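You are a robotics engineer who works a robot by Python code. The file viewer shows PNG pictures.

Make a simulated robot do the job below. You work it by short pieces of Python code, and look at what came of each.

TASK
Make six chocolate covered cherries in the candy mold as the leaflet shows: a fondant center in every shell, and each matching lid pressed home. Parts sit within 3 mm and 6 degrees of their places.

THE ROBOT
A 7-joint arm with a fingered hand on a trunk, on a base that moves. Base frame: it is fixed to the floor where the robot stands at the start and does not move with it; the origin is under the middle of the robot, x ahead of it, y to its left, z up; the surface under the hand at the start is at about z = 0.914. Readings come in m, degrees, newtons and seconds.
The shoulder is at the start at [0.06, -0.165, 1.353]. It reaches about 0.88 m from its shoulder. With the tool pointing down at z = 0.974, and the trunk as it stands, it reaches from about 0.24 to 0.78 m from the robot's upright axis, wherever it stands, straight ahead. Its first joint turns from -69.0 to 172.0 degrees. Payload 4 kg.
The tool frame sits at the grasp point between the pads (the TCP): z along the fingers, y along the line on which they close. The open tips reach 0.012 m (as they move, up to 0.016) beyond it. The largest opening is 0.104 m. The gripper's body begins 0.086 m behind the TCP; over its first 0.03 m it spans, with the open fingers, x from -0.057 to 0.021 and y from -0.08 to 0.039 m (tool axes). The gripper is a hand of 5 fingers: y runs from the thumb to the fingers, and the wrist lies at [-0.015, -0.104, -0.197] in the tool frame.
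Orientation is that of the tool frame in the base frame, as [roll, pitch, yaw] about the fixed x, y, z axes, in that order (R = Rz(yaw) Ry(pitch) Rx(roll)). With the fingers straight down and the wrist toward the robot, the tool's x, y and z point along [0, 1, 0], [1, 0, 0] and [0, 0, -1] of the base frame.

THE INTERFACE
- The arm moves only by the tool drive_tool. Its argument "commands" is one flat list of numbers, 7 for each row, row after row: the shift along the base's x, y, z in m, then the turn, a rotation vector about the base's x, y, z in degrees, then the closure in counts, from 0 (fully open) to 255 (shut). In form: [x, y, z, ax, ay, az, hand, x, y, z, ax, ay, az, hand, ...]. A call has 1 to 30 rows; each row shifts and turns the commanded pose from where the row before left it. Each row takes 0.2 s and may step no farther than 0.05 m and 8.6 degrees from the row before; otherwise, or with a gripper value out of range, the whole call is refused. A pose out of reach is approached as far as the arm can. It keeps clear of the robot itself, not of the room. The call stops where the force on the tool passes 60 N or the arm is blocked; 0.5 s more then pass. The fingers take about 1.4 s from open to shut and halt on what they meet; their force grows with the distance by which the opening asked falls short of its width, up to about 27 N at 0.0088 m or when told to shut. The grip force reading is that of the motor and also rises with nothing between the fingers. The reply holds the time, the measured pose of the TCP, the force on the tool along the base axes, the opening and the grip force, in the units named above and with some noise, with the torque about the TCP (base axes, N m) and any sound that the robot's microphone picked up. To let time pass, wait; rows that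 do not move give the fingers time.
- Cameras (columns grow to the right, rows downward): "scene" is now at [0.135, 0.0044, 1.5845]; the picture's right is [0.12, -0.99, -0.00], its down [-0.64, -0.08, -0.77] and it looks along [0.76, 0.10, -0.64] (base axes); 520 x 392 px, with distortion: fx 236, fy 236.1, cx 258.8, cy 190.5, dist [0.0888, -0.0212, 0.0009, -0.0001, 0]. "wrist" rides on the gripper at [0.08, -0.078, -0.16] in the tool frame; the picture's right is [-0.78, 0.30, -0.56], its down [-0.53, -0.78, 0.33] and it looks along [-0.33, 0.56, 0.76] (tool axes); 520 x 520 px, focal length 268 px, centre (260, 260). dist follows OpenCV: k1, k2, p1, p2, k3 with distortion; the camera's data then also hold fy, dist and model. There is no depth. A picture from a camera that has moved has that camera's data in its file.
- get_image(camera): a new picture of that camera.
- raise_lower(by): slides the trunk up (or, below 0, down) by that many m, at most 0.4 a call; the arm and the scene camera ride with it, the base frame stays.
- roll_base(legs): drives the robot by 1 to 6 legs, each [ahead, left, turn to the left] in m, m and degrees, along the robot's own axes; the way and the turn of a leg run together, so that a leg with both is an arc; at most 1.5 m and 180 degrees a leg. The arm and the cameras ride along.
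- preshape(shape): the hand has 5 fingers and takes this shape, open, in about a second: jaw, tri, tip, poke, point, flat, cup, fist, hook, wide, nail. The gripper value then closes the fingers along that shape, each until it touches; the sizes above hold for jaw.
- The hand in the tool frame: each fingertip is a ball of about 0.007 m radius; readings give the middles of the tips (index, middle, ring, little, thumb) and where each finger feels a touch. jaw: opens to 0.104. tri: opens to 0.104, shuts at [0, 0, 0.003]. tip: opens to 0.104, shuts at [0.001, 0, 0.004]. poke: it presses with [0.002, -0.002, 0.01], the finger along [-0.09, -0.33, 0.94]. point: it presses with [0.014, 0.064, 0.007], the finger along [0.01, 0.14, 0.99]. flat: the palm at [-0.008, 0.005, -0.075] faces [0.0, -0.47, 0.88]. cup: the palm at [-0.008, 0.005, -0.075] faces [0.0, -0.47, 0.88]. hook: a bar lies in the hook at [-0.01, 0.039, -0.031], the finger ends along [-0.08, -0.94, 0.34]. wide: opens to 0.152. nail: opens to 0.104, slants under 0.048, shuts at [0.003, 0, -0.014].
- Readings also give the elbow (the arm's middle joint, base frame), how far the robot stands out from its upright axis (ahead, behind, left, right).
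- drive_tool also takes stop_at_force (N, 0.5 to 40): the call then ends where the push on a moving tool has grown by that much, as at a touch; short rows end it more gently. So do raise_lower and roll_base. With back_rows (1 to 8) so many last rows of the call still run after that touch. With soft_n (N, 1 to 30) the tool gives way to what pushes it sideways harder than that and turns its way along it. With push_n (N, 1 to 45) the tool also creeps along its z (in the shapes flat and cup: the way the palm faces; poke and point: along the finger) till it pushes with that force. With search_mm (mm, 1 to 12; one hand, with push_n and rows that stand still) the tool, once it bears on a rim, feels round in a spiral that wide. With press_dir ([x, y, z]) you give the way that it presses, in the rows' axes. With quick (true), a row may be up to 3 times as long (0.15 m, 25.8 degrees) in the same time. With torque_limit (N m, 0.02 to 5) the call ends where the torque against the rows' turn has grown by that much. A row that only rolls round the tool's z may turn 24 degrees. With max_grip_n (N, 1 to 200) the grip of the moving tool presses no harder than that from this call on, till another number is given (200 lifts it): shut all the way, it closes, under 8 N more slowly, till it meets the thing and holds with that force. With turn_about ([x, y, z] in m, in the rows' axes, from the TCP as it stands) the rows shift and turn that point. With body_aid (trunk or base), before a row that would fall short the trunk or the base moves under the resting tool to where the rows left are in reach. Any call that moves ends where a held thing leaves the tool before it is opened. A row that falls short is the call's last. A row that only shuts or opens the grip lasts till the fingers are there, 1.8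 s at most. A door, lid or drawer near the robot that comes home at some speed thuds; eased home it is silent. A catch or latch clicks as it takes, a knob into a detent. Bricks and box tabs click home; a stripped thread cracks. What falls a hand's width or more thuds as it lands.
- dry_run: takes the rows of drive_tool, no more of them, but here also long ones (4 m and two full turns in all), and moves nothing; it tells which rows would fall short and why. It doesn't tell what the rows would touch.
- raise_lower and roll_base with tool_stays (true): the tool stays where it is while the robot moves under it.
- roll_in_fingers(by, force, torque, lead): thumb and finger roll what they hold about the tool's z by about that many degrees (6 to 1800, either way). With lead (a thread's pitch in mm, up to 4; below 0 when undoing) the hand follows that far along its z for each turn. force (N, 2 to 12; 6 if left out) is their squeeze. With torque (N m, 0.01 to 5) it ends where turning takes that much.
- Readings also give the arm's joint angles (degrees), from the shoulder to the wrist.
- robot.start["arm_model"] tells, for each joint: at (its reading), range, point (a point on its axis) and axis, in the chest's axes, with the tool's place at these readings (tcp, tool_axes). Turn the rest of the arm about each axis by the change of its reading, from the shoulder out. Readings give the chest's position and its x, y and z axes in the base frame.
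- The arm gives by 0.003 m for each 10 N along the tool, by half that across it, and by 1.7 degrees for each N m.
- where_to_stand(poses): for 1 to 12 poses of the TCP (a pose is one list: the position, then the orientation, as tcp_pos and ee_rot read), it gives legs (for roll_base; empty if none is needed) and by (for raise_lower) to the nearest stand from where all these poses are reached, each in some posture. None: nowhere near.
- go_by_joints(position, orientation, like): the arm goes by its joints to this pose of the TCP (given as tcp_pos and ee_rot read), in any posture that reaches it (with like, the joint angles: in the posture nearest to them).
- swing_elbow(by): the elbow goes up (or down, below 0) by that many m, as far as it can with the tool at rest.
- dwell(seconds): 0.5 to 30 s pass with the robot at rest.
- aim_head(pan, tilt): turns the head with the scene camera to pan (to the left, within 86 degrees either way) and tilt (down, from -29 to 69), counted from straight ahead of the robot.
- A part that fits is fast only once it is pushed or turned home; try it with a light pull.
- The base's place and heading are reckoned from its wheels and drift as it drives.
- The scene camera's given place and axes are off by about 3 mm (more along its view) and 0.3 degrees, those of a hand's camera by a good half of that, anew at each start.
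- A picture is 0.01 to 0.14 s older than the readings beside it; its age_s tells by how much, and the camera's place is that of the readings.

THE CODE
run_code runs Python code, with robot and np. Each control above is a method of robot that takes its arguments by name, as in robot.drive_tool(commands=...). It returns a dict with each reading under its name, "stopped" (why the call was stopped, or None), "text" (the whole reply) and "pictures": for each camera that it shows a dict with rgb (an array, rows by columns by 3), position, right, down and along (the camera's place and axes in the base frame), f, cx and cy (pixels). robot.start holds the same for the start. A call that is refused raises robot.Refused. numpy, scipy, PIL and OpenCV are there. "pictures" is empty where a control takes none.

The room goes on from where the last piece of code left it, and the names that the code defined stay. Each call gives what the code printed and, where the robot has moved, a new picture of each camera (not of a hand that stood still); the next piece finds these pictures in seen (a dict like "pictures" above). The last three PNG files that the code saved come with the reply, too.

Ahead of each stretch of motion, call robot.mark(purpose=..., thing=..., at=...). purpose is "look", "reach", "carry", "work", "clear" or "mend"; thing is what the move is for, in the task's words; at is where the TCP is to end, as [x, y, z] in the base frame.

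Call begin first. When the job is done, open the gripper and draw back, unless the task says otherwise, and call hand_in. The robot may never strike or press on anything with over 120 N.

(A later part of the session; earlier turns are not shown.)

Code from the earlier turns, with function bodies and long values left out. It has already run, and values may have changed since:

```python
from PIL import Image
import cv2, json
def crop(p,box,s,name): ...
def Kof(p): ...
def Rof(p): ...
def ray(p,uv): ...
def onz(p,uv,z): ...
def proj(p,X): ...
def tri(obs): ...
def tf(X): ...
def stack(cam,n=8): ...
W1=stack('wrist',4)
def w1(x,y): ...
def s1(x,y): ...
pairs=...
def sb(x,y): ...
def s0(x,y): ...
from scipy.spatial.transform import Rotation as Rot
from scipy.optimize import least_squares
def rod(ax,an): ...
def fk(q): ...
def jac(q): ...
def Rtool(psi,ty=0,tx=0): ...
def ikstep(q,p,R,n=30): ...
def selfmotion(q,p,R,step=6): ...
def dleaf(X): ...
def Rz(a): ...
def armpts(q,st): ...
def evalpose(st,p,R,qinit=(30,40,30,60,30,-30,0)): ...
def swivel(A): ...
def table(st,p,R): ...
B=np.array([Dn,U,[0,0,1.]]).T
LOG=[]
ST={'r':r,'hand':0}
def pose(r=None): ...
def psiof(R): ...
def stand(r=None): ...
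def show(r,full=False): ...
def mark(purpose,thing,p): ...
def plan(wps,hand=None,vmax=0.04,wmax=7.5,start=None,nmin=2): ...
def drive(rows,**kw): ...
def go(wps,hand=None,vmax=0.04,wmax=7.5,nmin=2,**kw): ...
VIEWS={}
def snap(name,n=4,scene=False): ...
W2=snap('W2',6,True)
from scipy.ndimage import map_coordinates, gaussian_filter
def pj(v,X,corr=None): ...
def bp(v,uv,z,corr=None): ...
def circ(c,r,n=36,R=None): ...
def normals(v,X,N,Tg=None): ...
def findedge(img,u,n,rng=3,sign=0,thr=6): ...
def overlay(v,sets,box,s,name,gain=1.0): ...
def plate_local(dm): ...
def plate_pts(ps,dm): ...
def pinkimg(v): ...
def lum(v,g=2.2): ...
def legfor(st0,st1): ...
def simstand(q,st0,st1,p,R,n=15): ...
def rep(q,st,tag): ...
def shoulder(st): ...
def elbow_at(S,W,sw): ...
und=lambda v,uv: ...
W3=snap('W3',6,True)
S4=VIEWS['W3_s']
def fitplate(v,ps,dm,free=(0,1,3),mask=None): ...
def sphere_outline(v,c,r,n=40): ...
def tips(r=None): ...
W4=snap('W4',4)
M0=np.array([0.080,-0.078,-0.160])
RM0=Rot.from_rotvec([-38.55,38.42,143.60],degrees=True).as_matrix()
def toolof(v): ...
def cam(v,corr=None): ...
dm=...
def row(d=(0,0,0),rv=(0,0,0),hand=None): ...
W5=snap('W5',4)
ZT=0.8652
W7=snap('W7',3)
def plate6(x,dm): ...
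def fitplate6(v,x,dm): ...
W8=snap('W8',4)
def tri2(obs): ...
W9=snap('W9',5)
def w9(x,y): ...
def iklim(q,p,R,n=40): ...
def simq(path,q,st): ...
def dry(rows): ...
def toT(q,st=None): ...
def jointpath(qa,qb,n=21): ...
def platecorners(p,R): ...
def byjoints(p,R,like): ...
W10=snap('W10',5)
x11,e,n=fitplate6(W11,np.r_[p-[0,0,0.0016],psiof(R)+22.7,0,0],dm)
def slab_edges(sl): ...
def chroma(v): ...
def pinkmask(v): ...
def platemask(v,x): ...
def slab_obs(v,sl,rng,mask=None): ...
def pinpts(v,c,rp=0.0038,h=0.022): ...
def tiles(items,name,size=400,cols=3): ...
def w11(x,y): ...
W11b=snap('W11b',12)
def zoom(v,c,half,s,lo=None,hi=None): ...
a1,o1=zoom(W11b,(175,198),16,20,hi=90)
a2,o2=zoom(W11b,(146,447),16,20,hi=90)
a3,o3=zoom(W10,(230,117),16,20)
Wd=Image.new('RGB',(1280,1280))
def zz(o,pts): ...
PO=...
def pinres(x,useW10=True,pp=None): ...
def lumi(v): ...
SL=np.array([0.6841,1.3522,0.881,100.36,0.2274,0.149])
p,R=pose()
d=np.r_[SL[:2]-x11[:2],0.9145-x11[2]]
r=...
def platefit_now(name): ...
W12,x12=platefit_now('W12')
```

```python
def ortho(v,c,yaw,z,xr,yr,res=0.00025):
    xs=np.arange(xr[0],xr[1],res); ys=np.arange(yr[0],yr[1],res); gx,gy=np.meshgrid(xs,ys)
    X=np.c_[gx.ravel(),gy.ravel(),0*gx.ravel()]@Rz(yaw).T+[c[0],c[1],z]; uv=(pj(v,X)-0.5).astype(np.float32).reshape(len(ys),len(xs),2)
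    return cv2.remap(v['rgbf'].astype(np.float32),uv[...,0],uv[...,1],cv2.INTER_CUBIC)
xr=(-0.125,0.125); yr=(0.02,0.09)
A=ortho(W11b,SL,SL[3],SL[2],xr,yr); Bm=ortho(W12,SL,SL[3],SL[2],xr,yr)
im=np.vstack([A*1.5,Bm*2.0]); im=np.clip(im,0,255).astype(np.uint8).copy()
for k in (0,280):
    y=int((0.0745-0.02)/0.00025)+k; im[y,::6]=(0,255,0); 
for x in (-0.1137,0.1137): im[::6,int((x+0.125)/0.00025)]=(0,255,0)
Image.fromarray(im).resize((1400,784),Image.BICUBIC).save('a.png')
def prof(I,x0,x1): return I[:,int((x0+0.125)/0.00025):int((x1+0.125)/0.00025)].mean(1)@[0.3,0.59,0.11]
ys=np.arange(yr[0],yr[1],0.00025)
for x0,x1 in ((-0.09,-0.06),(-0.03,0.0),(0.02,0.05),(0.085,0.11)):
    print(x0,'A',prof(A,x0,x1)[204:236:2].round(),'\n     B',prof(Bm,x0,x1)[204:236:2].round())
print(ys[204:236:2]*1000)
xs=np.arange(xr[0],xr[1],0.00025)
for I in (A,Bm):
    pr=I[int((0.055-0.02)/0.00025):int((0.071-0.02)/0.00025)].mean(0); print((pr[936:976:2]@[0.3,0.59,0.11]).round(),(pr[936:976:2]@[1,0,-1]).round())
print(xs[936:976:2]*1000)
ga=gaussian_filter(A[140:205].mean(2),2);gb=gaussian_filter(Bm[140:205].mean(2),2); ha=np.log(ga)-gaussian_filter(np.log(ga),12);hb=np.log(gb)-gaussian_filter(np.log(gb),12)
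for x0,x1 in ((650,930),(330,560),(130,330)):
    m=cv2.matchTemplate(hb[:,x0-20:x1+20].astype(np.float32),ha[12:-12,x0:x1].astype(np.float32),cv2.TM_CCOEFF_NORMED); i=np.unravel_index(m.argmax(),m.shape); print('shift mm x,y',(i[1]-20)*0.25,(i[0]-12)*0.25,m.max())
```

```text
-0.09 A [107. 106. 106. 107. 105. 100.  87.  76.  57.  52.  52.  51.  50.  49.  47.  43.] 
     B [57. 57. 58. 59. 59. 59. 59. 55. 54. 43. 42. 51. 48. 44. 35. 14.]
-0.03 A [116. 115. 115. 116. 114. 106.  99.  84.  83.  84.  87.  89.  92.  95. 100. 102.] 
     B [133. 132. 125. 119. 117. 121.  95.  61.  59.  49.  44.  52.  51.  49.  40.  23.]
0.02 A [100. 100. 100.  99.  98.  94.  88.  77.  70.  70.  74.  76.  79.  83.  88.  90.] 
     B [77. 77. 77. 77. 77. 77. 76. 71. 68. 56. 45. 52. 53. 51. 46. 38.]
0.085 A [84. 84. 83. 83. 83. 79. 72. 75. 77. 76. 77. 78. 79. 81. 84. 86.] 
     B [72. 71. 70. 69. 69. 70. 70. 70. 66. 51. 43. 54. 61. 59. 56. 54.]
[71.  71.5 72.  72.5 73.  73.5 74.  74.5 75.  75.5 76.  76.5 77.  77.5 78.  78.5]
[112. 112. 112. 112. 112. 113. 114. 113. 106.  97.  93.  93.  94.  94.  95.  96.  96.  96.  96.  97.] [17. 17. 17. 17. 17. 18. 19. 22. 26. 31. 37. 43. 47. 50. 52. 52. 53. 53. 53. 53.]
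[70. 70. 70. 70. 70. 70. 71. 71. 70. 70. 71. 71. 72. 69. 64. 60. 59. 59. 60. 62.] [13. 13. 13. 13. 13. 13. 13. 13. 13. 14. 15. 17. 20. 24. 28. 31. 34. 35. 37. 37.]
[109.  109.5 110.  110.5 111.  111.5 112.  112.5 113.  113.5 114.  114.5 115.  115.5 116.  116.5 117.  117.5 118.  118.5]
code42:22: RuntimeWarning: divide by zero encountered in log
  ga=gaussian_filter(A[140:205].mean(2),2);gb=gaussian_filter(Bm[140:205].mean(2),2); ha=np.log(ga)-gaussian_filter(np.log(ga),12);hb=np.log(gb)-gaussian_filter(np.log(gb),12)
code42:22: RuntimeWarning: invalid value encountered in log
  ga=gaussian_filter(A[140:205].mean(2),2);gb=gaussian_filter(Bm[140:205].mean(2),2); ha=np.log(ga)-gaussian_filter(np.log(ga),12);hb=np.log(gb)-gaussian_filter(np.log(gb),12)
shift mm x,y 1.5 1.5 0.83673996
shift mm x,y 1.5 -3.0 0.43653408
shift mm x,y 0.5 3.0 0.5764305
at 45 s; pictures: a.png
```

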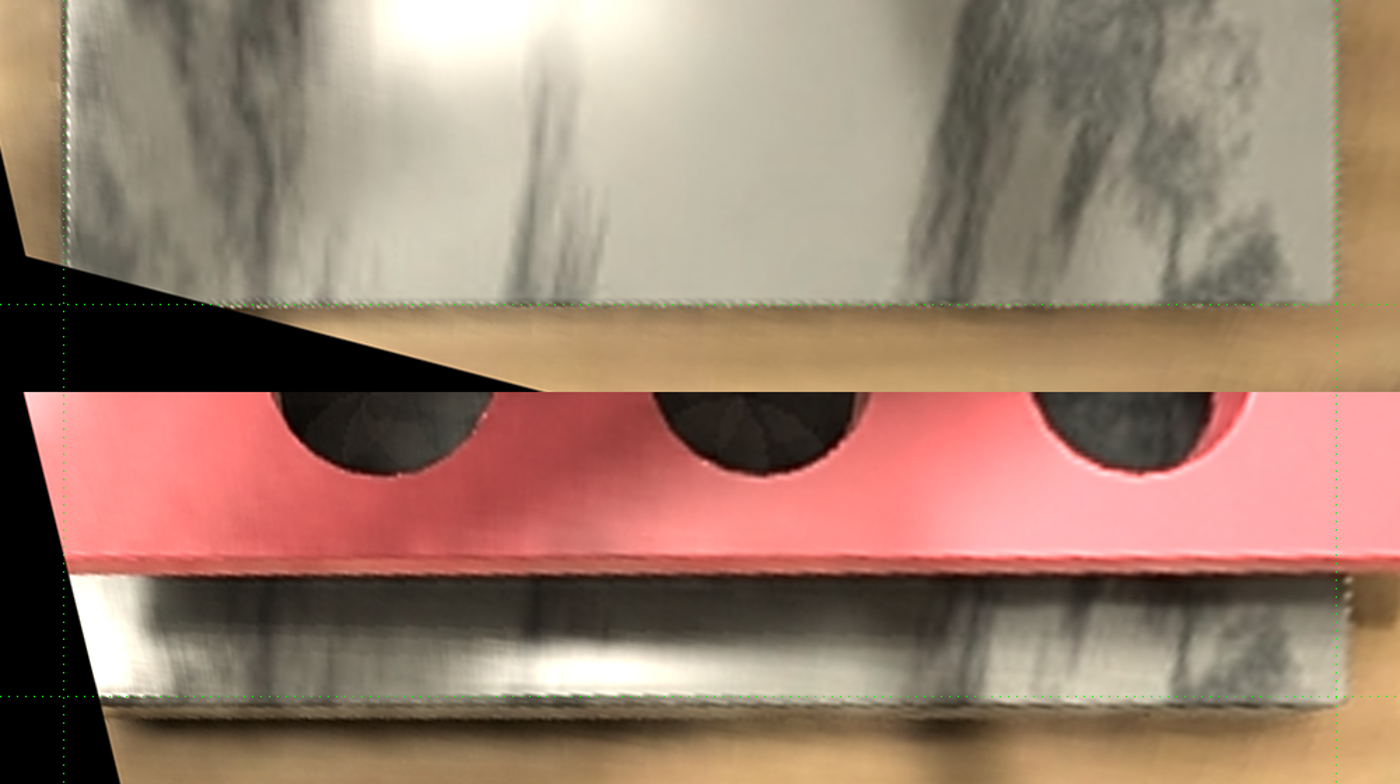

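```python
def rv2R(v): return Rot.from_rotvec(v,degrees=True).as_matrix()
Rc1=Rtool(77.8)@pose(LOG[-3])[1].T@Rtool(77.8); Rc2=Rz(SL[3]-x11[3])@rv2R([0.3,0.1,0])@Rc1
CMD={'p':np.array([0.6829,1.3537,0.9162]),'R':Rc2}; print(psiof(Rc2),Rc2[:,2])
_plan=plan
def plan(wps,hand=None,vmax=0.04,wmax=7.5,start=None,nmin=2): return _plan(wps,hand,vmax,wmax,start or (CMD['p'].copy(),CMD['R'].copy()),nmin)
import re
def drive(rows,**kw):
    rows=np.atleast_2d(rows)
    r=robot.drive_tool(commands=[float(x) for x in rows.ravel()],**kw)
    n=len(rows); m=re.search(r'in row (\d+)',r['stopped'] or '')
    k=int(m.group(1)) if m else n
    ST['hand']=float(rows[k-1,6])
    for w in rows[:k]:
        CMD['p']=CMD['p']+B.T@w[:3]; CMD['R']=rv2R(B.T@w[3:6])@CMD['R']
    show(r)
    if r['stopped'] or 'push_n' in kw:
        CMD['p'][2]=pose(r)[0][2]-r['force'][2]*0.0003*(r['force'][2]>1); print('   (commanded z re-read)')
    print('   cmd',CMD['p'],'psi %.2f'%psiof(CMD['R']),'read-cmd mm',((pose(r)[0]-CMD['p'])*1000).round(1))
    return r
def snap(name,n=4,scene=False):
    w=stack('wrist',n); w['r']=ST['r']; VIEWS[name]=w; p,R=pose(); Rg=B.T@Rof(w)@RM0.T
    w['_pc']=CMD['p'].copy(); w['_Rc']=CMD['R'].copy(); w['_pg']=B.T@np.array(w['position'])-CMD['R']@M0
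    w['_p']=CMD['p'].copy(); w['_Rt']=Rot.from_matrix([R,Rg,CMD['R']]).mean([0.25,0.35,0.4]).as_matrix()
    if scene: VIEWS[name+'_s']=stack('scene',6)
    return w
rows=[row((0,-0.0007,-0.001),(0,0,0.2)),row((0,0,-0.0015))]+[row((0,0,-0.001))]*8+[row((0,0,-0.0015))]*11
r=drive(rows,stop_at_force=3.5); print(r['fingertips'])
W13,x13=platefit_now('W13')
```

```text
77.32989659489888 [ 0.0004  0.0066 -1.    ]
t 49.5 tcp [0.6807 1.3535 0.8925] psi 77.4 zax [-0.004  0.008 -1.   ] F [0.5, -1.4, -0.2] T [-0.03, 0.04, 0.1] gap 0.079 gf 14.9 stopped stopped in row 21: the force on the tool changed by as much as was asked; the commanded pose now lies on the row's line, as far along as the tool got
   q [43.6, 39.0, -30.8, 78.9, 61.2, -68.3, -17.8] elbow [0.502 0.981 1.027] stand [ 0.062  1.066 44.2    1.211]
    touch: [[0.0003, 0.0432, 0.0038], -, -, -, [0.0003, -0.0439, 0.003]]
    joints allow a turn about the tool's z of: [170.0, -70.0]
    stopped in row 21: the force on the tool changed by as much as was asked; the commanded pose now lies on the row's line, as far along as the tool got
   (commanded z re-read)
   cmd [0.6829 1.353  0.8925] psi 77.53 read-cmd mm [-2.2  0.5  0. ]
[[-0.0004, 0.0466, 0.0046], [-0.0072, -0.0022, -0.0586], [-0.0252, -0.0038, -0.0664], [-0.0373, -0.006, -0.0694], [-0.0004, -0.0472, 0.003]]
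plate [  0.6833   1.3525   0.8907 100.3366  -0.0048  -0.0806] 0.13525386953010132 186 in tool [-0.0027 -0.0004  0.0018] 22.938646038079057
at 49 s; pictures: scene, wrist
```

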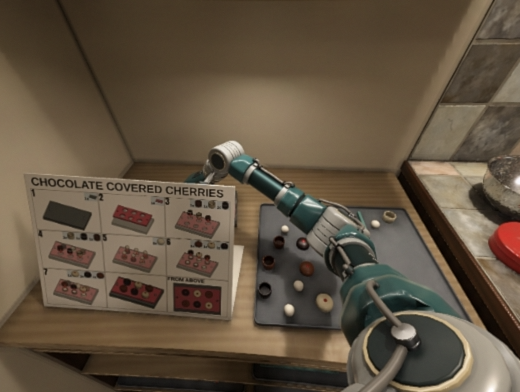

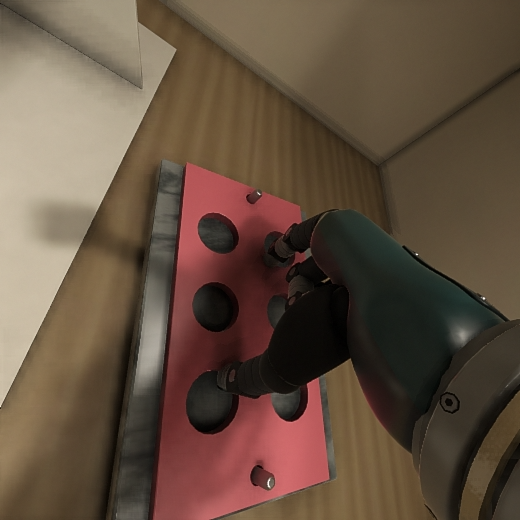

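```python
mark('clear','pink mold plate',CMD['p']+[0.0,-0.05,0.055])
r=drive([row(hand=0),row(hand=0)]); print(r['fingertips'])
p=CMD['p'].copy()
r=go([(p+[0,0,0.032],None),(p+[0.003,-0.05,0.055],None)],hand=[0,120],vmax=0.015); print(r['fingertips'])
W14=snap('W14',6); x14,e,n=fitplate6(W14,[0.6833,1.3525,0.889,100.34,0,0],dm); print(x14,e,n)
overlay(W14,[(pj(W14,plate6(x14,dm)[0]),'lime')],(90,90,340,420),3.5,'a.png',1.4)
```

```text
t 54.8 tcp [0.6812 1.3534 0.8927] psi 77.3 zax [-0.004  0.008 -1.   ] F [-0.2, -0.7, 0.3] T [-0.04, 0.02, 0.01] gap 0.0967 gf 0.0 stopped None
   q [43.6, 38.9, -30.8, 78.8, 61.2, -68.2, -17.8] elbow [0.502 0.981 1.027] stand [ 0.062  1.065 44.2    1.211]
    mean force: [0.09, -0.08, 0.03]
    joints allow a turn about the tool's z of: [170.0, -70.0]
   cmd [0.6829 1.353  0.8925] psi 77.53 read-cmd mm [-1.7  0.4  0.2]
[[-0.0001, 0.0592, 0.0013], [-0.0078, -0.0033, -0.0472], [-0.025, -0.0071, -0.0541], [-0.037, -0.0094, -0.0621], [0.0007, -0.0589, 0.0027]]
t 57.2 tcp [0.6854 1.3021 0.9477] psi 77.3 zax [-0.002  0.008 -1.   ] F [0.1, 0.2, 0.2] T [-0.03, 0.03, -0.02] gap 0.0536 gf 0.1 stopped None
   q [42.8, 46.7, -26.2, 87.0, 66.6, -74.2, -16.3] elbow [0.508 0.939 1.044] stand [ 0.062  1.065 44.2    1.211]
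    joints allow a turn about the tool's z of: [100.0, -100.0]
   cmd [0.6859 1.303  0.9475] psi 77.53 read-cmd mm [-0.5 -0.9  0.2]
[[-0.0005, 0.0309, 0.0038], [-0.0078, -0.0033, -0.0472], [-0.025, -0.0071, -0.0541], [-0.036, -0.0073, -0.0618], [-0.0001, -0.0362, 0.003]]
[  0.682    1.3528   0.8901 100.4065  -0.0541  -0.0572] 0.09403338416528972 258
at 57 s; pictures: scene, wrist, a.png
```

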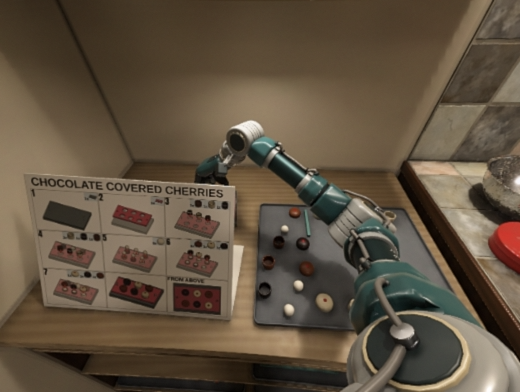

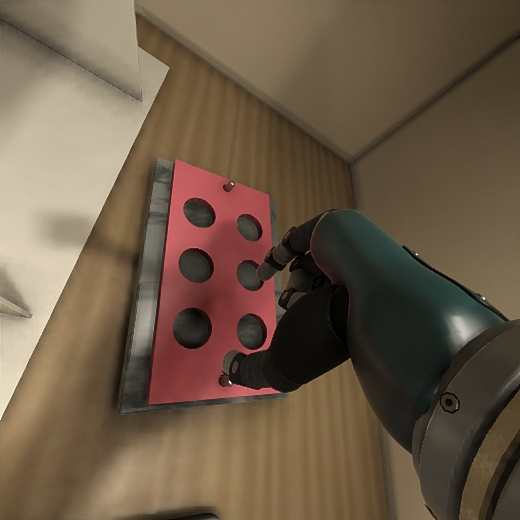

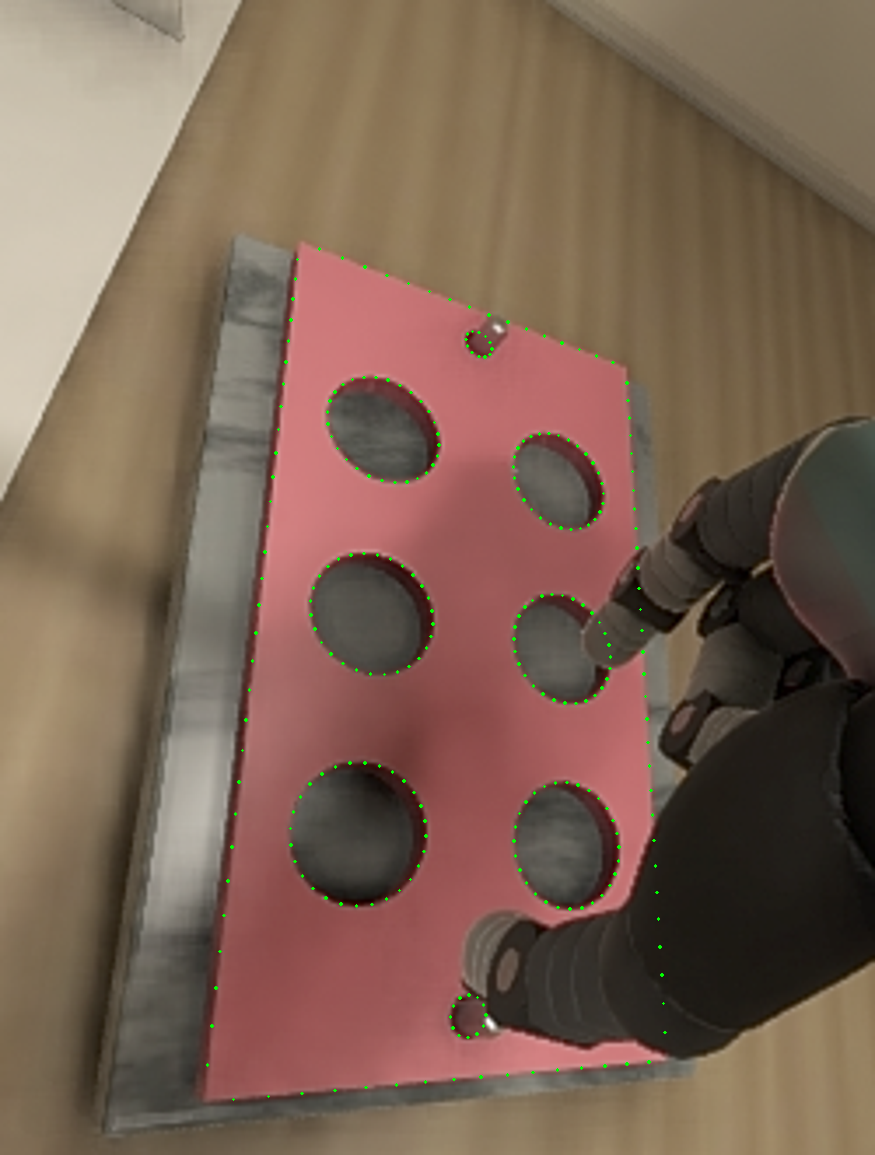

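```python
PL=x14.copy(); PL[4:]=0
c=PL[:3]+Rz(PL[3])@[dm[5],0,0]
for h in (0.010,0.011,0.012,0.013,0.014): print(h,pj(W14,c+[0,0,h]),end=' ')
print()
for z in (0.880,0.881,0.882,0.883): 
    q=(bp(W14,[(90+235/3.5,90+235/3.5),(90+109/3.5,90+1131/3.5),(90+695/3.5,90+1075/3.5),(90+648/3.5,90+386/3.5)],z)-PL[:3])@Rz(PL[3]); print(z,(q[:,:2]*1000).round(1).tolist())
def rev_pts(c,prof,n=72,R=None):
    a=np.arange(n)*2*np.pi/n; P=np.vstack([np.c_[r*np.cos(a),r*np.sin(a),0*a+z] for r,z in prof])
    return (P if R is None else P@R.T)+c
def shellprof(d): return [(d[0],0),(d[0],d[1])]
def ballprof(d): return [(d[0]*np.sin(t),d[0]-d[0]*np.cos(t)) for t in np.linspace(0.05,np.pi-0.05,17)]
def lidprof(d): return [(d[0],0),(d[0],d[1])]+[(d[0]*np.cos(t),d[1]+(d[2]-d[1])*np.sin(t)) for t in np.linspace(0.15,1.5,8)]
def hull_samples(v,X,step=2.0):
    u=pj(v,X); h=cv2.convexHull(u.astype(np.float32)).reshape(-1,2).astype(float); h=np.vstack([h,h[:1]])
    s=np.r_[0,np.cumsum(np.linalg.norm(np.diff(h,axis=0),axis=1))]; t=np.arange(0,s[-1],step)
    f=lambda t:np.c_[np.interp(t%s[-1],s,h[:,0]),np.interp(t%s[-1],s,h[:,1])]
    P=f(t); T=f(t+0.7)-f(t-0.7); n=np.c_[T[:,1],-T[:,0]]; n/=np.linalg.norm(n,axis=1)[:,None]; n*=np.sign(((P-u.mean(0))*n).sum(1))[:,None]
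    return P,n
def findedge_rgb(v,u,n,rng=3,thr=7):
    s=np.arange(-rng-1,rng+1.01,0.25); P=u[:,None,:]+s[None,:,None]*n[:,None,:]; t=np.c_[-n[:,1],n[:,0]][:,None,:]; f=v['rgbf']
    val=np.stack([sum(map_coordinates(f[...,c],[(P+k*t)[...,1]-0.5,(P+k*t)[...,0]-0.5],order=1,mode='nearest') for k in (-0.7,0,0.7))/3 for c in range(3)],-1)
    g=np.linalg.norm(val[:,4:]-val[:,:-4],axis=-1)/np.sqrt(3); sg=s[2:-2]
    i=np.argmax((g*np.exp(-0.5*(sg/(rng*1.2))**2))[:,2:-2],1)+2; gi=g[np.arange(len(u)),i]; ok=(gi>thr)&(i>2)&(i<g.shape[1]-3)
    w=np.clip(g-0.5*gi[:,None],0,None)*(np.abs(sg[None]-sg[i][:,None])<=1.0); d=(w*sg).sum(1)/(w.sum(1)+1e-9)
    ok&=(u.min(1)>3)&(u[:,0]<f.shape[1]-3)&(u[:,1]<f.shape[0]-3)
    return u+d[:,None]*n,ok
def supp(v,X,n): return (pj(v,X)@n.T).max(0)
def fitrev(views,c0,prof,d,fitd=False,sched=(6,4,3,2,2),maskf=None,freez=False):
    cs=np.array([c0]*len(views),float); d=np.array(d,float); k=3 if freez else 2
    for rng in sched:
        obs=[]
        for v,c in zip(views,cs):
            u,n=hull_samples(v,rev_pts(c,prof(d))); e,ok=findedge_rgb(v,u,n,rng)
            if maskf: ok&=~maskf(v,u)
            obs.append((v,e[ok],n[ok]))
        def un(x):
            C=cs.copy(); C[:,:k]=x[:k*len(views)].reshape(-1,k); return C,(x[k*len(views):] if fitd else d)
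        def res(x):
            C,dd=un(x); return np.concatenate([supp(v,rev_pts(c,prof(dd)),n)-(e*n).sum(1) for (v,e,n),c in zip(obs,C)])
        o=least_squares(res,np.r_[cs[:,:k].ravel(),d if fitd else []],loss='cauchy',f_scale=1.0 if rng>3 else 0.35,x_scale=1e-3,diff_step=None); cs,d=un(o.x)
    return cs,d,np.median(np.abs(o.fun)),len(o.fun)
vs=[W3,W4,W5,W7]
c=bp(W4,(231,146),ZT+0.01); cs,SH,e,n=fitrev(vs,np.r_[c[:2],ZT],shellprof,[0.0155,0.02],True); print('shell',cs,SH,e,n); csS=cs
c=bp(W4,(93,219),ZT+0.01); cs,BA,e,n=fitrev(vs,np.r_[c[:2],ZT],ballprof,[0.0105],True); print('ball',cs,BA,e,n); csB=cs
c=bp(W3,(30,200),ZT+0.007); cs,LI,e,n=fitrev([W2,W3,W4,W8],np.r_[c[:2],ZT],lidprof,[0.0185,0.006,0.015],True); print('lid',cs,LI,e,n); csL=cs
def sil(v,c,prof): return hull_samples(v,rev_pts(c,prof))[0]
tiles([(W5,[(sil(W5,csS[2],shellprof(SH)),'lime')],pj(W5,csS[2]+[0,0,.01])[0],32,1.5),(W5,[(sil(W5,csB[2],ballprof(BA)),'lime')],pj(W5,csB[2]+[0,0,.01])[0],32,1.5),(W3,[(sil(W3,csL[1],lidprof(LI)),'lime')],pj(W3,csL[1]+[0,0,.01])[0],36,1.7),(W8,[(sil(W8,csL[3],lidprof(LI)),'lime')],pj(W8,csL[3]+[0,0,.01])[0],40,1.7)],'a.png',600,2)
```

```text
0.01 [[231.1538 183.2784]] 0.011 [[231.5947 182.7588]] 0.012 [[232.038  182.2364]] 0.013 [[232.4836 181.7112]] 0.014 [[232.9316 181.1832]] 
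0.88 [[112.4, 73.7], [-114.1, 72.6], [-114.9, -75.3], [114.4, -75.2]]
0.881 [[111.5, 73.8], [-114.0, 72.8], [-114.8, -74.5], [113.5, -74.4]]
0.882 [[110.6, 74.0], [-113.9, 73.0], [-114.7, -73.7], [112.6, -73.6]]
0.883 [[109.7, 74.1], [-113.8, 73.1], [-114.6, -72.9], [111.7, -72.8]]
shell [[0.7096 0.7727 0.8652]
 [0.7103 0.7719 0.8652]
 [0.7105 0.7707 0.8652]
 [0.7088 0.7725 0.8652]] [0.0157 0.0218] 0.1298791518886846 222
ball [[0.5978 0.8711 0.8652]
 [0.598  0.8704 0.8652]
 [0.5974 0.8696 0.8652]
 [0.5966 0.8708 0.8652]] [0.0114] 0.19627101055854723 241
lid [[0.6281 0.9249 0.8652]
 [0.6277 0.924  0.8652]
 [0.6282 0.9231 0.8652]
 [0.63   0.9218 0.8652]] [0.0186 0.0071 0.0205] 0.07926974424304944 269
at 57 s; pictures: a.png
```

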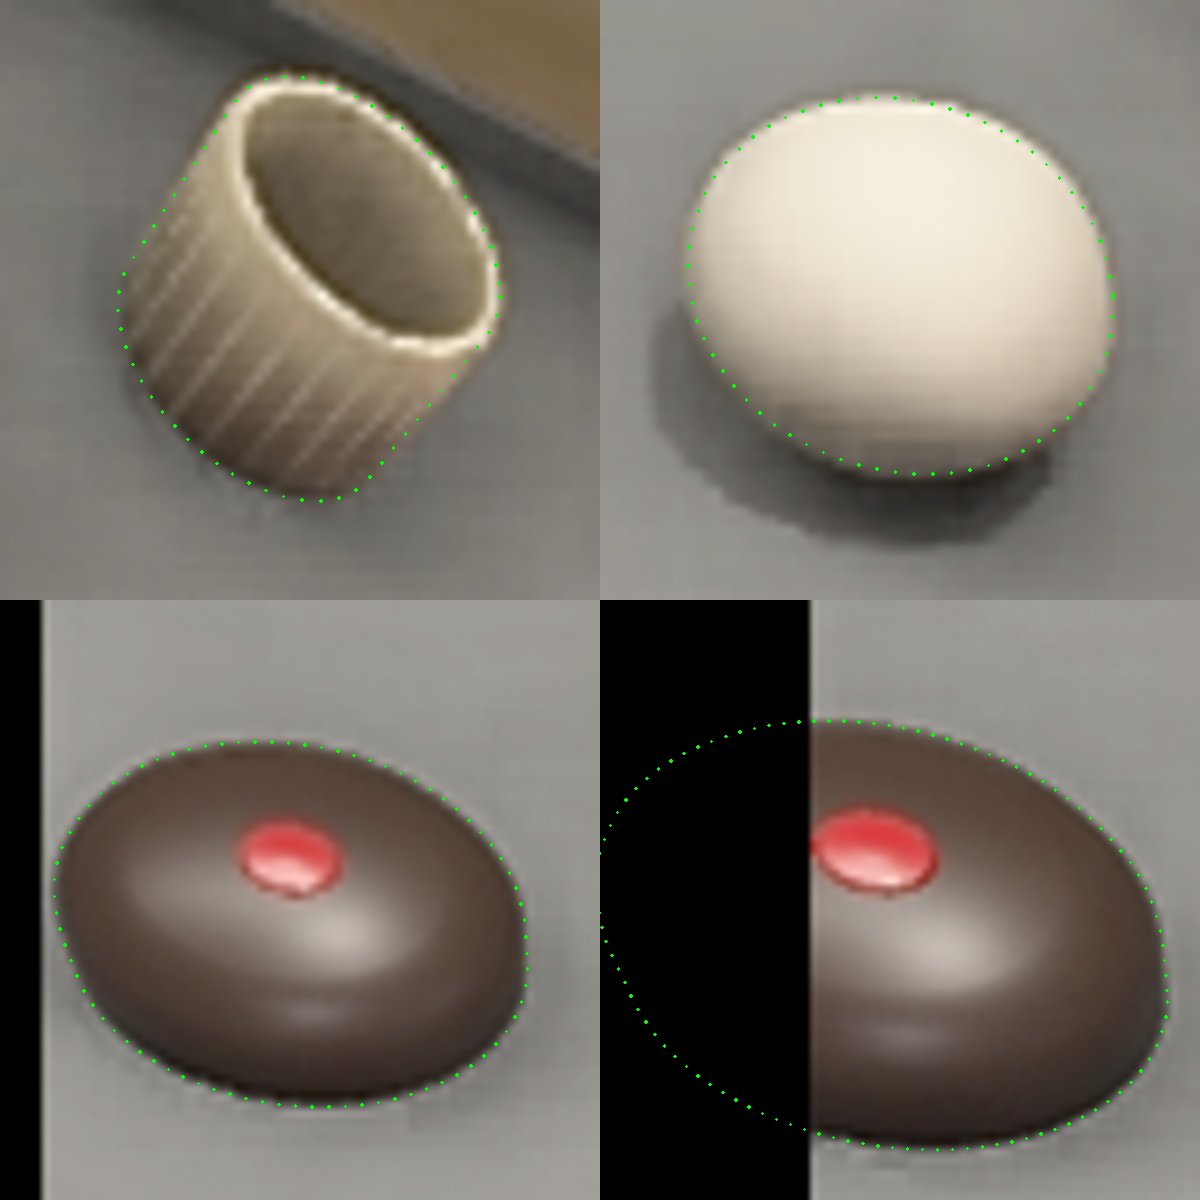

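```python
pa=fitplate(W1,[0.543,0.766,0.8732,3.87],dm)[0]; pb=fitplate(W5,[0.543,0.766,0.8732,3.87],dm)[0]; drift=np.r_[pb[:2]-pa[:2],0]; print(pa,pb)
PROF={'sh':shellprof(SH),'ba':ballprof(BA),'li':lidprof(LI)}; PF={'sh':(shellprof,SH),'ba':(ballprof,BA),'li':(lidprof,LI)}
parts={}
for k in ['shM1','shM2','shW1','shW2','shD2','ball1','ball2','ball3','ball4','ball5','ball6','lidM1','lidM2','lidW1','lidW2','lidD1','lidD2']:
    t=k[:2]; uv=w1(*pairs[k][0]); c=bp(W1,uv,ZT+{'sh':0.02,'ba':0.011,'li':0.009}[t])
    cs,_,e,n=fitrev([W1],np.r_[c[:2],ZT],*PF[t],sched=(3,2,2)); parts[k]=cs[0]+drift
    cs2,_,e2,n2=fitrev([S4],parts[k],*PF[t],sched=(3,2,2))
    print(k,parts[k][:2],'%.2f'%e,n,'scene diff',((cs2[0]-parts[k])*1000)[:2].round(1))
c=bp(S4,(263.3,289.5),ZT+0.011); cs2,_,e2,n2=fitrev([S4],np.r_[c[:2],ZT],*PF['sh'],sched=(3,2,2)); parts['shD1']=cs2[0]; print(cs2)
overlay(S4,[(sil(S4,c,PROF[k[:2]]),'lime') for k,c in parts.items()],(245,195,410,335),7,'a.png',1.3)
print('bars',bp(W1,[w1(456,558),w1(543,458),w1(716,728),w1(775,625)],ZT+0.008)+drift)
HOLE={r_+c_:PL[:3]+Rz(PL[3])@[i*dm[2],j*dm[3],0] for r_,j in (('B',-.5),('F',.5)) for c_,i in (('L',1),('M',0),('R',-1))}; print(HOLE)
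```

```text
[0.5449 0.7664 0.8732 3.8295] [0.5425 0.7643 0.8732 3.8663]
shM1 [0.5781 1.0964] 0.38 38 scene diff [4.1 0.3]
shM2 [0.5108 1.1195] 0.87 43 scene diff [4.1 1.5]
shW1 [0.7099 0.7704] 0.17 24 scene diff [ 7.4 -5.9]
shW2 [0.4231 0.9189] 0.59 30 scene diff [3.  0.1]
shD2 [0.4537 0.8584] 0.68 34 scene diff [ 4.5 -1.9]
ball1 [0.6249 1.0814] 0.35 22 scene diff [8. 0.]
ball2 [0.461  1.0443] 0.26 27 scene diff [ 5.1 -0.3]
ball3 [0.4035 1.0664] 0.15 17 scene diff [ 4.5 -0.4]
ball4 [0.6709 0.8764] 0.33 17 scene diff [ 8.2 -3.9]
ball5 [0.6762 0.8172] 0.29 17 scene diff [ 7.7 -4.3]
ball6 [0.5975 0.8694] 0.26 18 scene diff [ 6.3 -3. ]
lidM1 [0.6988 1.0511] 0.10 32 scene diff [ 8.9 -1. ]
lidM2 [0.5106 1.0215] 0.06 39 scene diff [ 5.2 -0.6]
lidW1 [0.7004 0.9742] 0.13 27 scene diff [ 9.8 -2.6]
lidW2 [0.4318 0.9856] 0.15 33 scene diff [ 4.3 -0.9]
lidD1 [0.585  1.0289] 0.13 36 scene diff [ 6.7 -1. ]
lidD2 [0.6275 0.9224] 0.14 30 scene diff [ 6.7 -2.4]
[[0.443  1.1244 0.8652]]
bars [[0.614  1.0118 0.8732]
 [0.7143 1.0196 0.8732]
 [0.6266 0.8485 0.8732]
 [0.7266 0.854  0.8732]]
{'BL': array([0.7004, 1.4129, 0.8901]), 'BM': array([0.7105, 1.358 , 0.8901]), 'BR': array([0.7206, 1.3031, 0.8901]), 'FL': array([0.6435, 1.4024, 0.8901]), 'FM': array([0.6536, 1.3476, 0.8901]), 'FR': array([0.6636, 1.2927, 0.8901])}
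at 57 s; pictures: a.png
```

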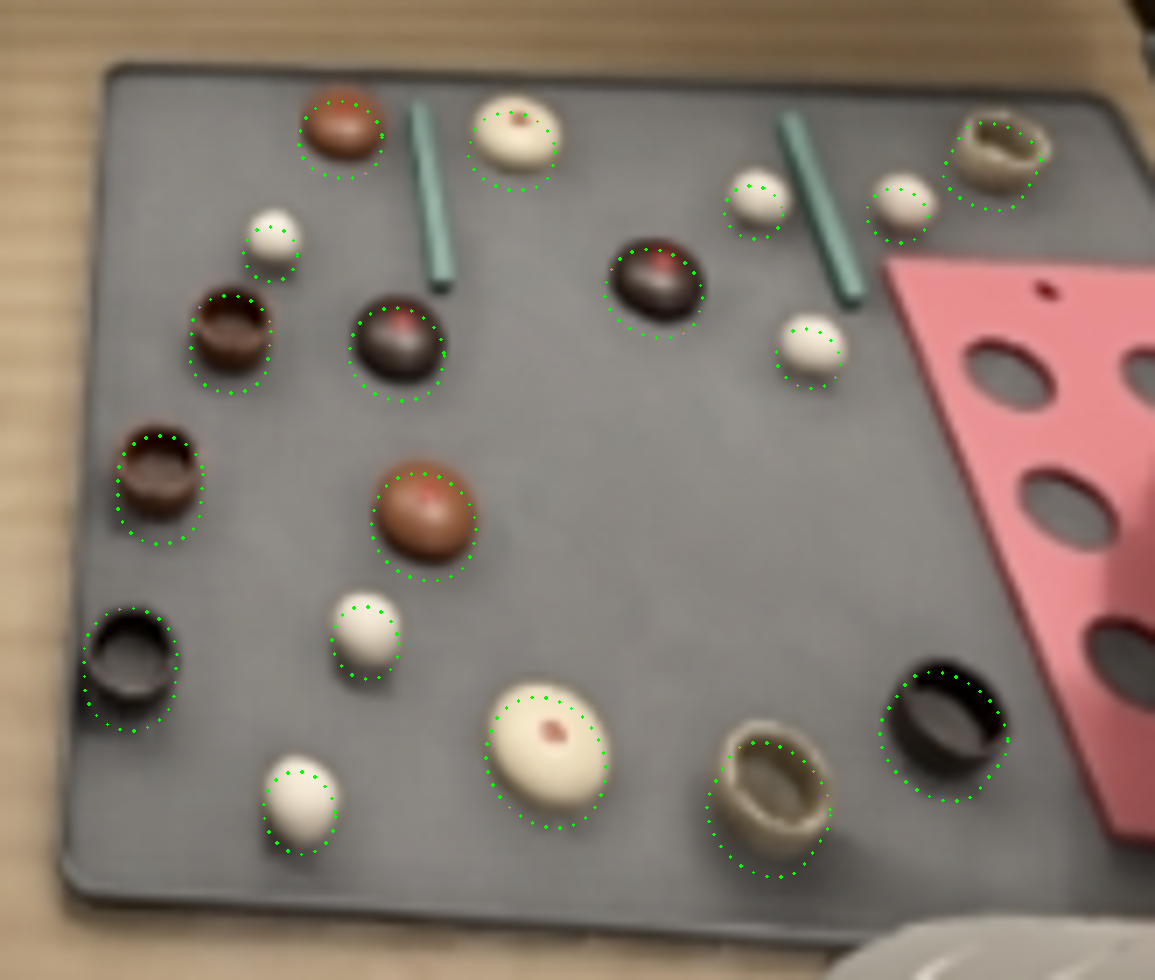

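```python
it=[]
for k,v in [('shM1',W1),('shM2',W1),('shW1',W1),('shW2',W1),('shD2',W1),('shM1',W9),('shD2',W3),('shD2',W2),('shW1',W3)]:
    cs,d,e,n=fitrev([v],parts[k],shellprof,[0.0157,0.018],True,sched=(4,3,2,2)); print(k,cs[0],d,'%.2f'%e,n)
    c=cs[0]; it.append((v,[(sil(v,c,shellprof(d)),'lime'),(pj(v,circ(c+[0,0,d[1]],d[0],24)[0]),'cyan')],pj(v,c+[0,0,.01])[0],20 if v is W1 else 40,1.7))
tiles(it,'a.png',400,3)
```

```text
shM1 [0.5804 1.0986 0.8652] [0.0154 0.0198] 0.09 37
shM2 [0.514  1.122  0.8652] [0.0146 0.0218] 0.19 41
shW1 [0.7093 0.7719 0.8652] [0.0132 0.0268] 0.17 24
shW2 [0.4202 0.9188 0.8652] [0.0128 0.0421] 0.28 33
shD2 [0.4497 0.8607 0.8652] [0.0129 0.0419] 0.23 34
shM1 [0.5863 1.0865 0.8652] [0.0011 0.2249] 0.23 86
shD2 [0.4559 0.8593 0.8652] [0.0141 0.0205] 0.08 74
shD2 [0.4552 0.8597 0.8652] [0.0144 0.0149] 0.09 75
shW1 [0.7082 0.7724 0.8652] [0.0145 0.024 ] 0.19 45
at 57 s; pictures: a.png
```

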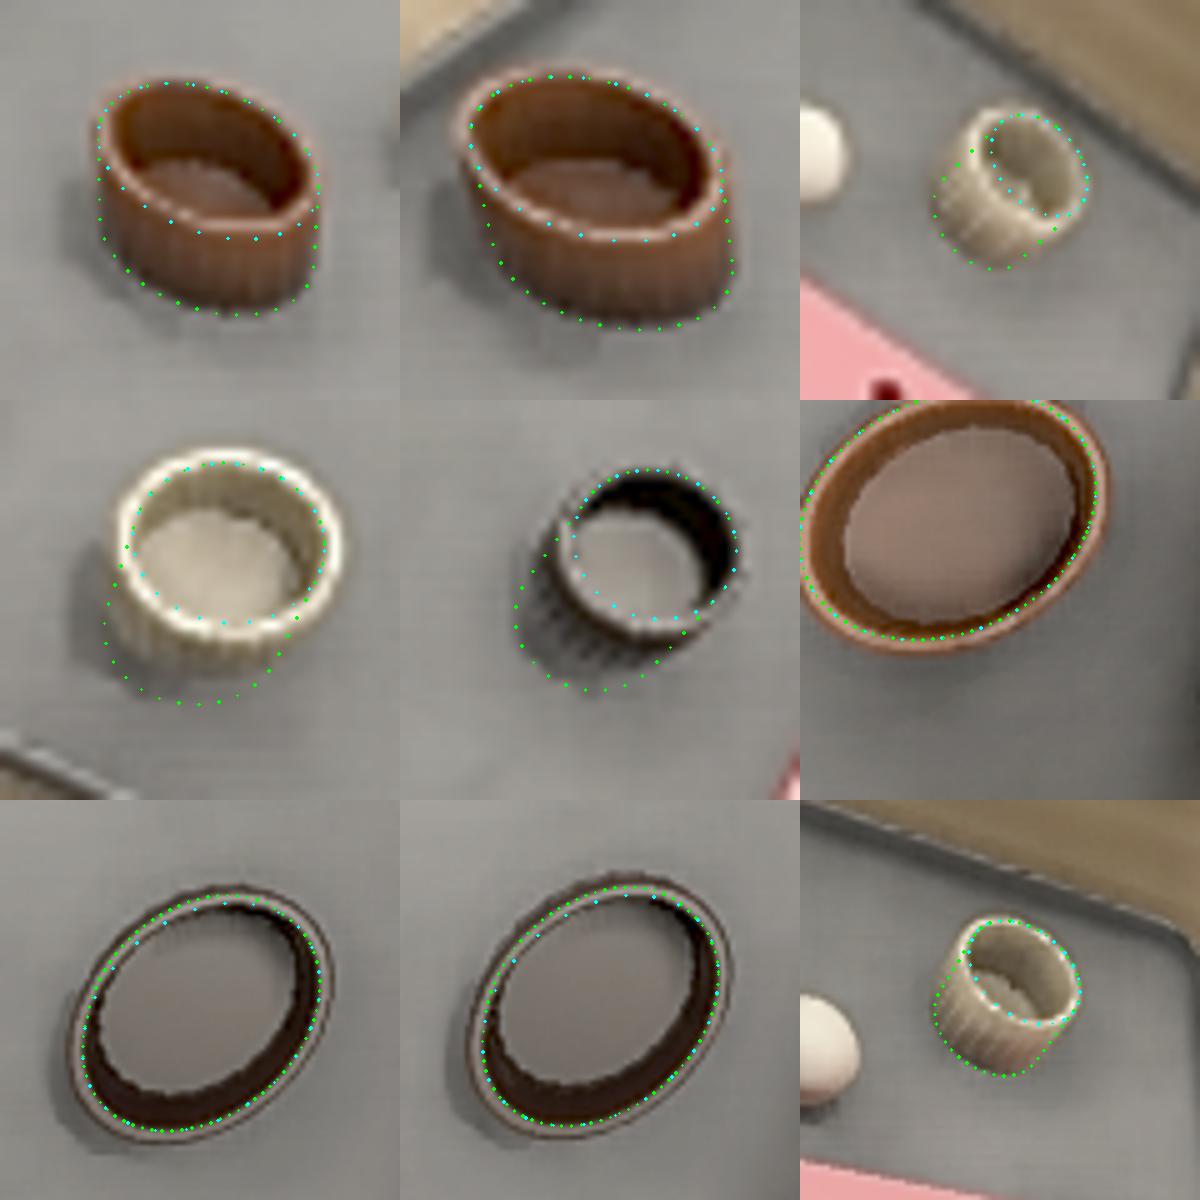

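```python
def register(v,ref,free=(0,1,2)):
    """shift the view so that the plate lies at ref; returns the shift"""
    x,e,n=fitplate(v,ref[:4],dm,free=(0,1,2,3)); toolof(v); d=ref[:3]-x[:3]
    v['_p']=v['_p']+d; return d,x[3]-ref[3],e,n
REF0=np.array([0.5428,0.7648,0.8732,3.87])
for v in (W1,W2,W3,W4,W5): print(register(v,REF0))
def ridge(v,u,n,rng=3,thr=4):
    s=np.arange(-rng-2,rng+2.01,0.25); P=u[:,None,:]+s[None,:,None]*n[:,None,:]; t=np.c_[-n[:,1],n[:,0]][:,None,:]; f=np.sqrt(lumi(v)+5)*16
    val=sum(map_coordinates(f,[(P+k*t)[...,1]-0.5,(P+k*t)[...,0]-0.5],order=1,mode='nearest') for k in (-0.7,0,0.7))/3
    k=6; g=val[:,k:-k]-0.5*(val[:,:-2*k]+val[:,2*k:]); gm=val[:,k:-k]-np.maximum(val[:,:-2*k],val[:,2*k:]); sg=s[k:-k]
    g=0.5*g+0.5*gm
    i=np.argmax(g,1); gi=g[np.arange(len(u)),i]; ok=(gi>thr)&(i>0)&(i<g.shape[1]-1)
    w=np.clip(g-0.5*gi[:,None],0,None)*(np.abs(sg[None]-sg[i][:,None])<=1.0); d=(w*sg).sum(1)/(w.sum(1)+1e-9)
    ok&=(u.min(1)>3)&(u.max(1)<517)
    return u+d[:,None]*n,ok
def fitrim(views,c0,r,free=(0,1),sched=(6,4,3,2,2),maskf=None):
    x=np.r_[c0,r]; free=list(free)
    for rng in sched:
        obs=[]
        for v in views:
            X,N=circ(x[:3],x[3],60); u,n=normals(v,X,N); e,ok=ridge(v,u,n,rng)
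            if maskf: ok&=~maskf(v,u)
            obs.append((v,e,n,ok))
        def res(y):
            xx=x.copy(); xx[free]=y; X,_=circ(xx[:3],xx[3],60); return np.concatenate([((pj(v,X)-e)*n).sum(1)[ok] for v,e,n,ok in obs])
        o=least_squares(res,x[free],loss='cauchy',f_scale=1.0 if rng>3 else 0.35,x_scale=1e-3); x[free]=o.x
    return x,np.median(np.abs(o.fun)),len(o.fun)
for k,vs,c in [('shD2',[W1,W2,W3,W4],(0.4555,0.8595)),('shW1',[W1,W2,W3,W4,W5],(0.7098,0.772))]:
    x,e,n=fitrim(vs,np.r_[c,ZT+0.02],0.0148,free=(0,1,2,3),sched=(3,3,2,2)); print(k,x,x[2]-ZT,e,n)
    for v in vs: print('    ',fitrim([v],x[:3],x[3],free=(0,1,3),sched=(2,2)))
```

```text
(array([-0.0015, -0.0019, -0.001 ]), np.float64(-0.03829944245640471), np.float64(0.12556924908540987), np.int64(284))
(array([-0.0002, -0.0023, -0.0006]), np.float64(0.01910089990164332), np.float64(0.07075451858471278), np.int64(266))
(array([-0.0001, -0.0015, -0.0002]), np.float64(0.0451317683200565), np.float64(0.07465636589115317), np.int64(270))
(array([-0.0004, -0.0008, -0.0004]), np.float64(-0.030471414742559322), np.float64(0.10815357664172909), np.int64(233))
(array([ 0.0004,  0.    , -0.001 ]), np.float64(0.0068414422962455035), np.float64(0.1417634330656668), np.int64(217))
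shD2 [0.4562 0.8581 0.8881 0.0146] 0.022894975252087613 0.11796052881899272 217
     (array([0.4567, 0.8581, 0.8881, 0.0148]), np.float64(0.13723339112601723), 60)
     (array([0.4562, 0.8581, 0.8881, 0.0146]), np.float64(0.035754021347606676), 60)
     (array([0.4562, 0.858 , 0.8881, 0.0146]), np.float64(0.0373884789367373), 60)
     (array([0.4565, 0.8581, 0.8881, 0.0145]), np.float64(0.08279041759490498), 38)
shW1 [0.7086 0.7718 0.8874 0.0146] 0.022234209960031337 0.11310231846872508 300
     (array([0.7077, 0.7717, 0.8874, 0.0145]), np.float64(0.05247657297218231), 60)
     (array([0.7088, 0.7718, 0.8874, 0.0147]), np.float64(0.0859927184982548), 60)
     (array([0.7087, 0.7719, 0.8874, 0.0146]), np.float64(0.09344264403786323), 60)
     (array([0.7087, 0.7717, 0.8874, 0.0146]), np.float64(0.07884442598182359), 60)
     (array([0.7086, 0.7717, 0.8874, 0.0146]), np.float64(0.07191668276492394), 60)
at 57 s; pictures: none, as the robot has not moved
```

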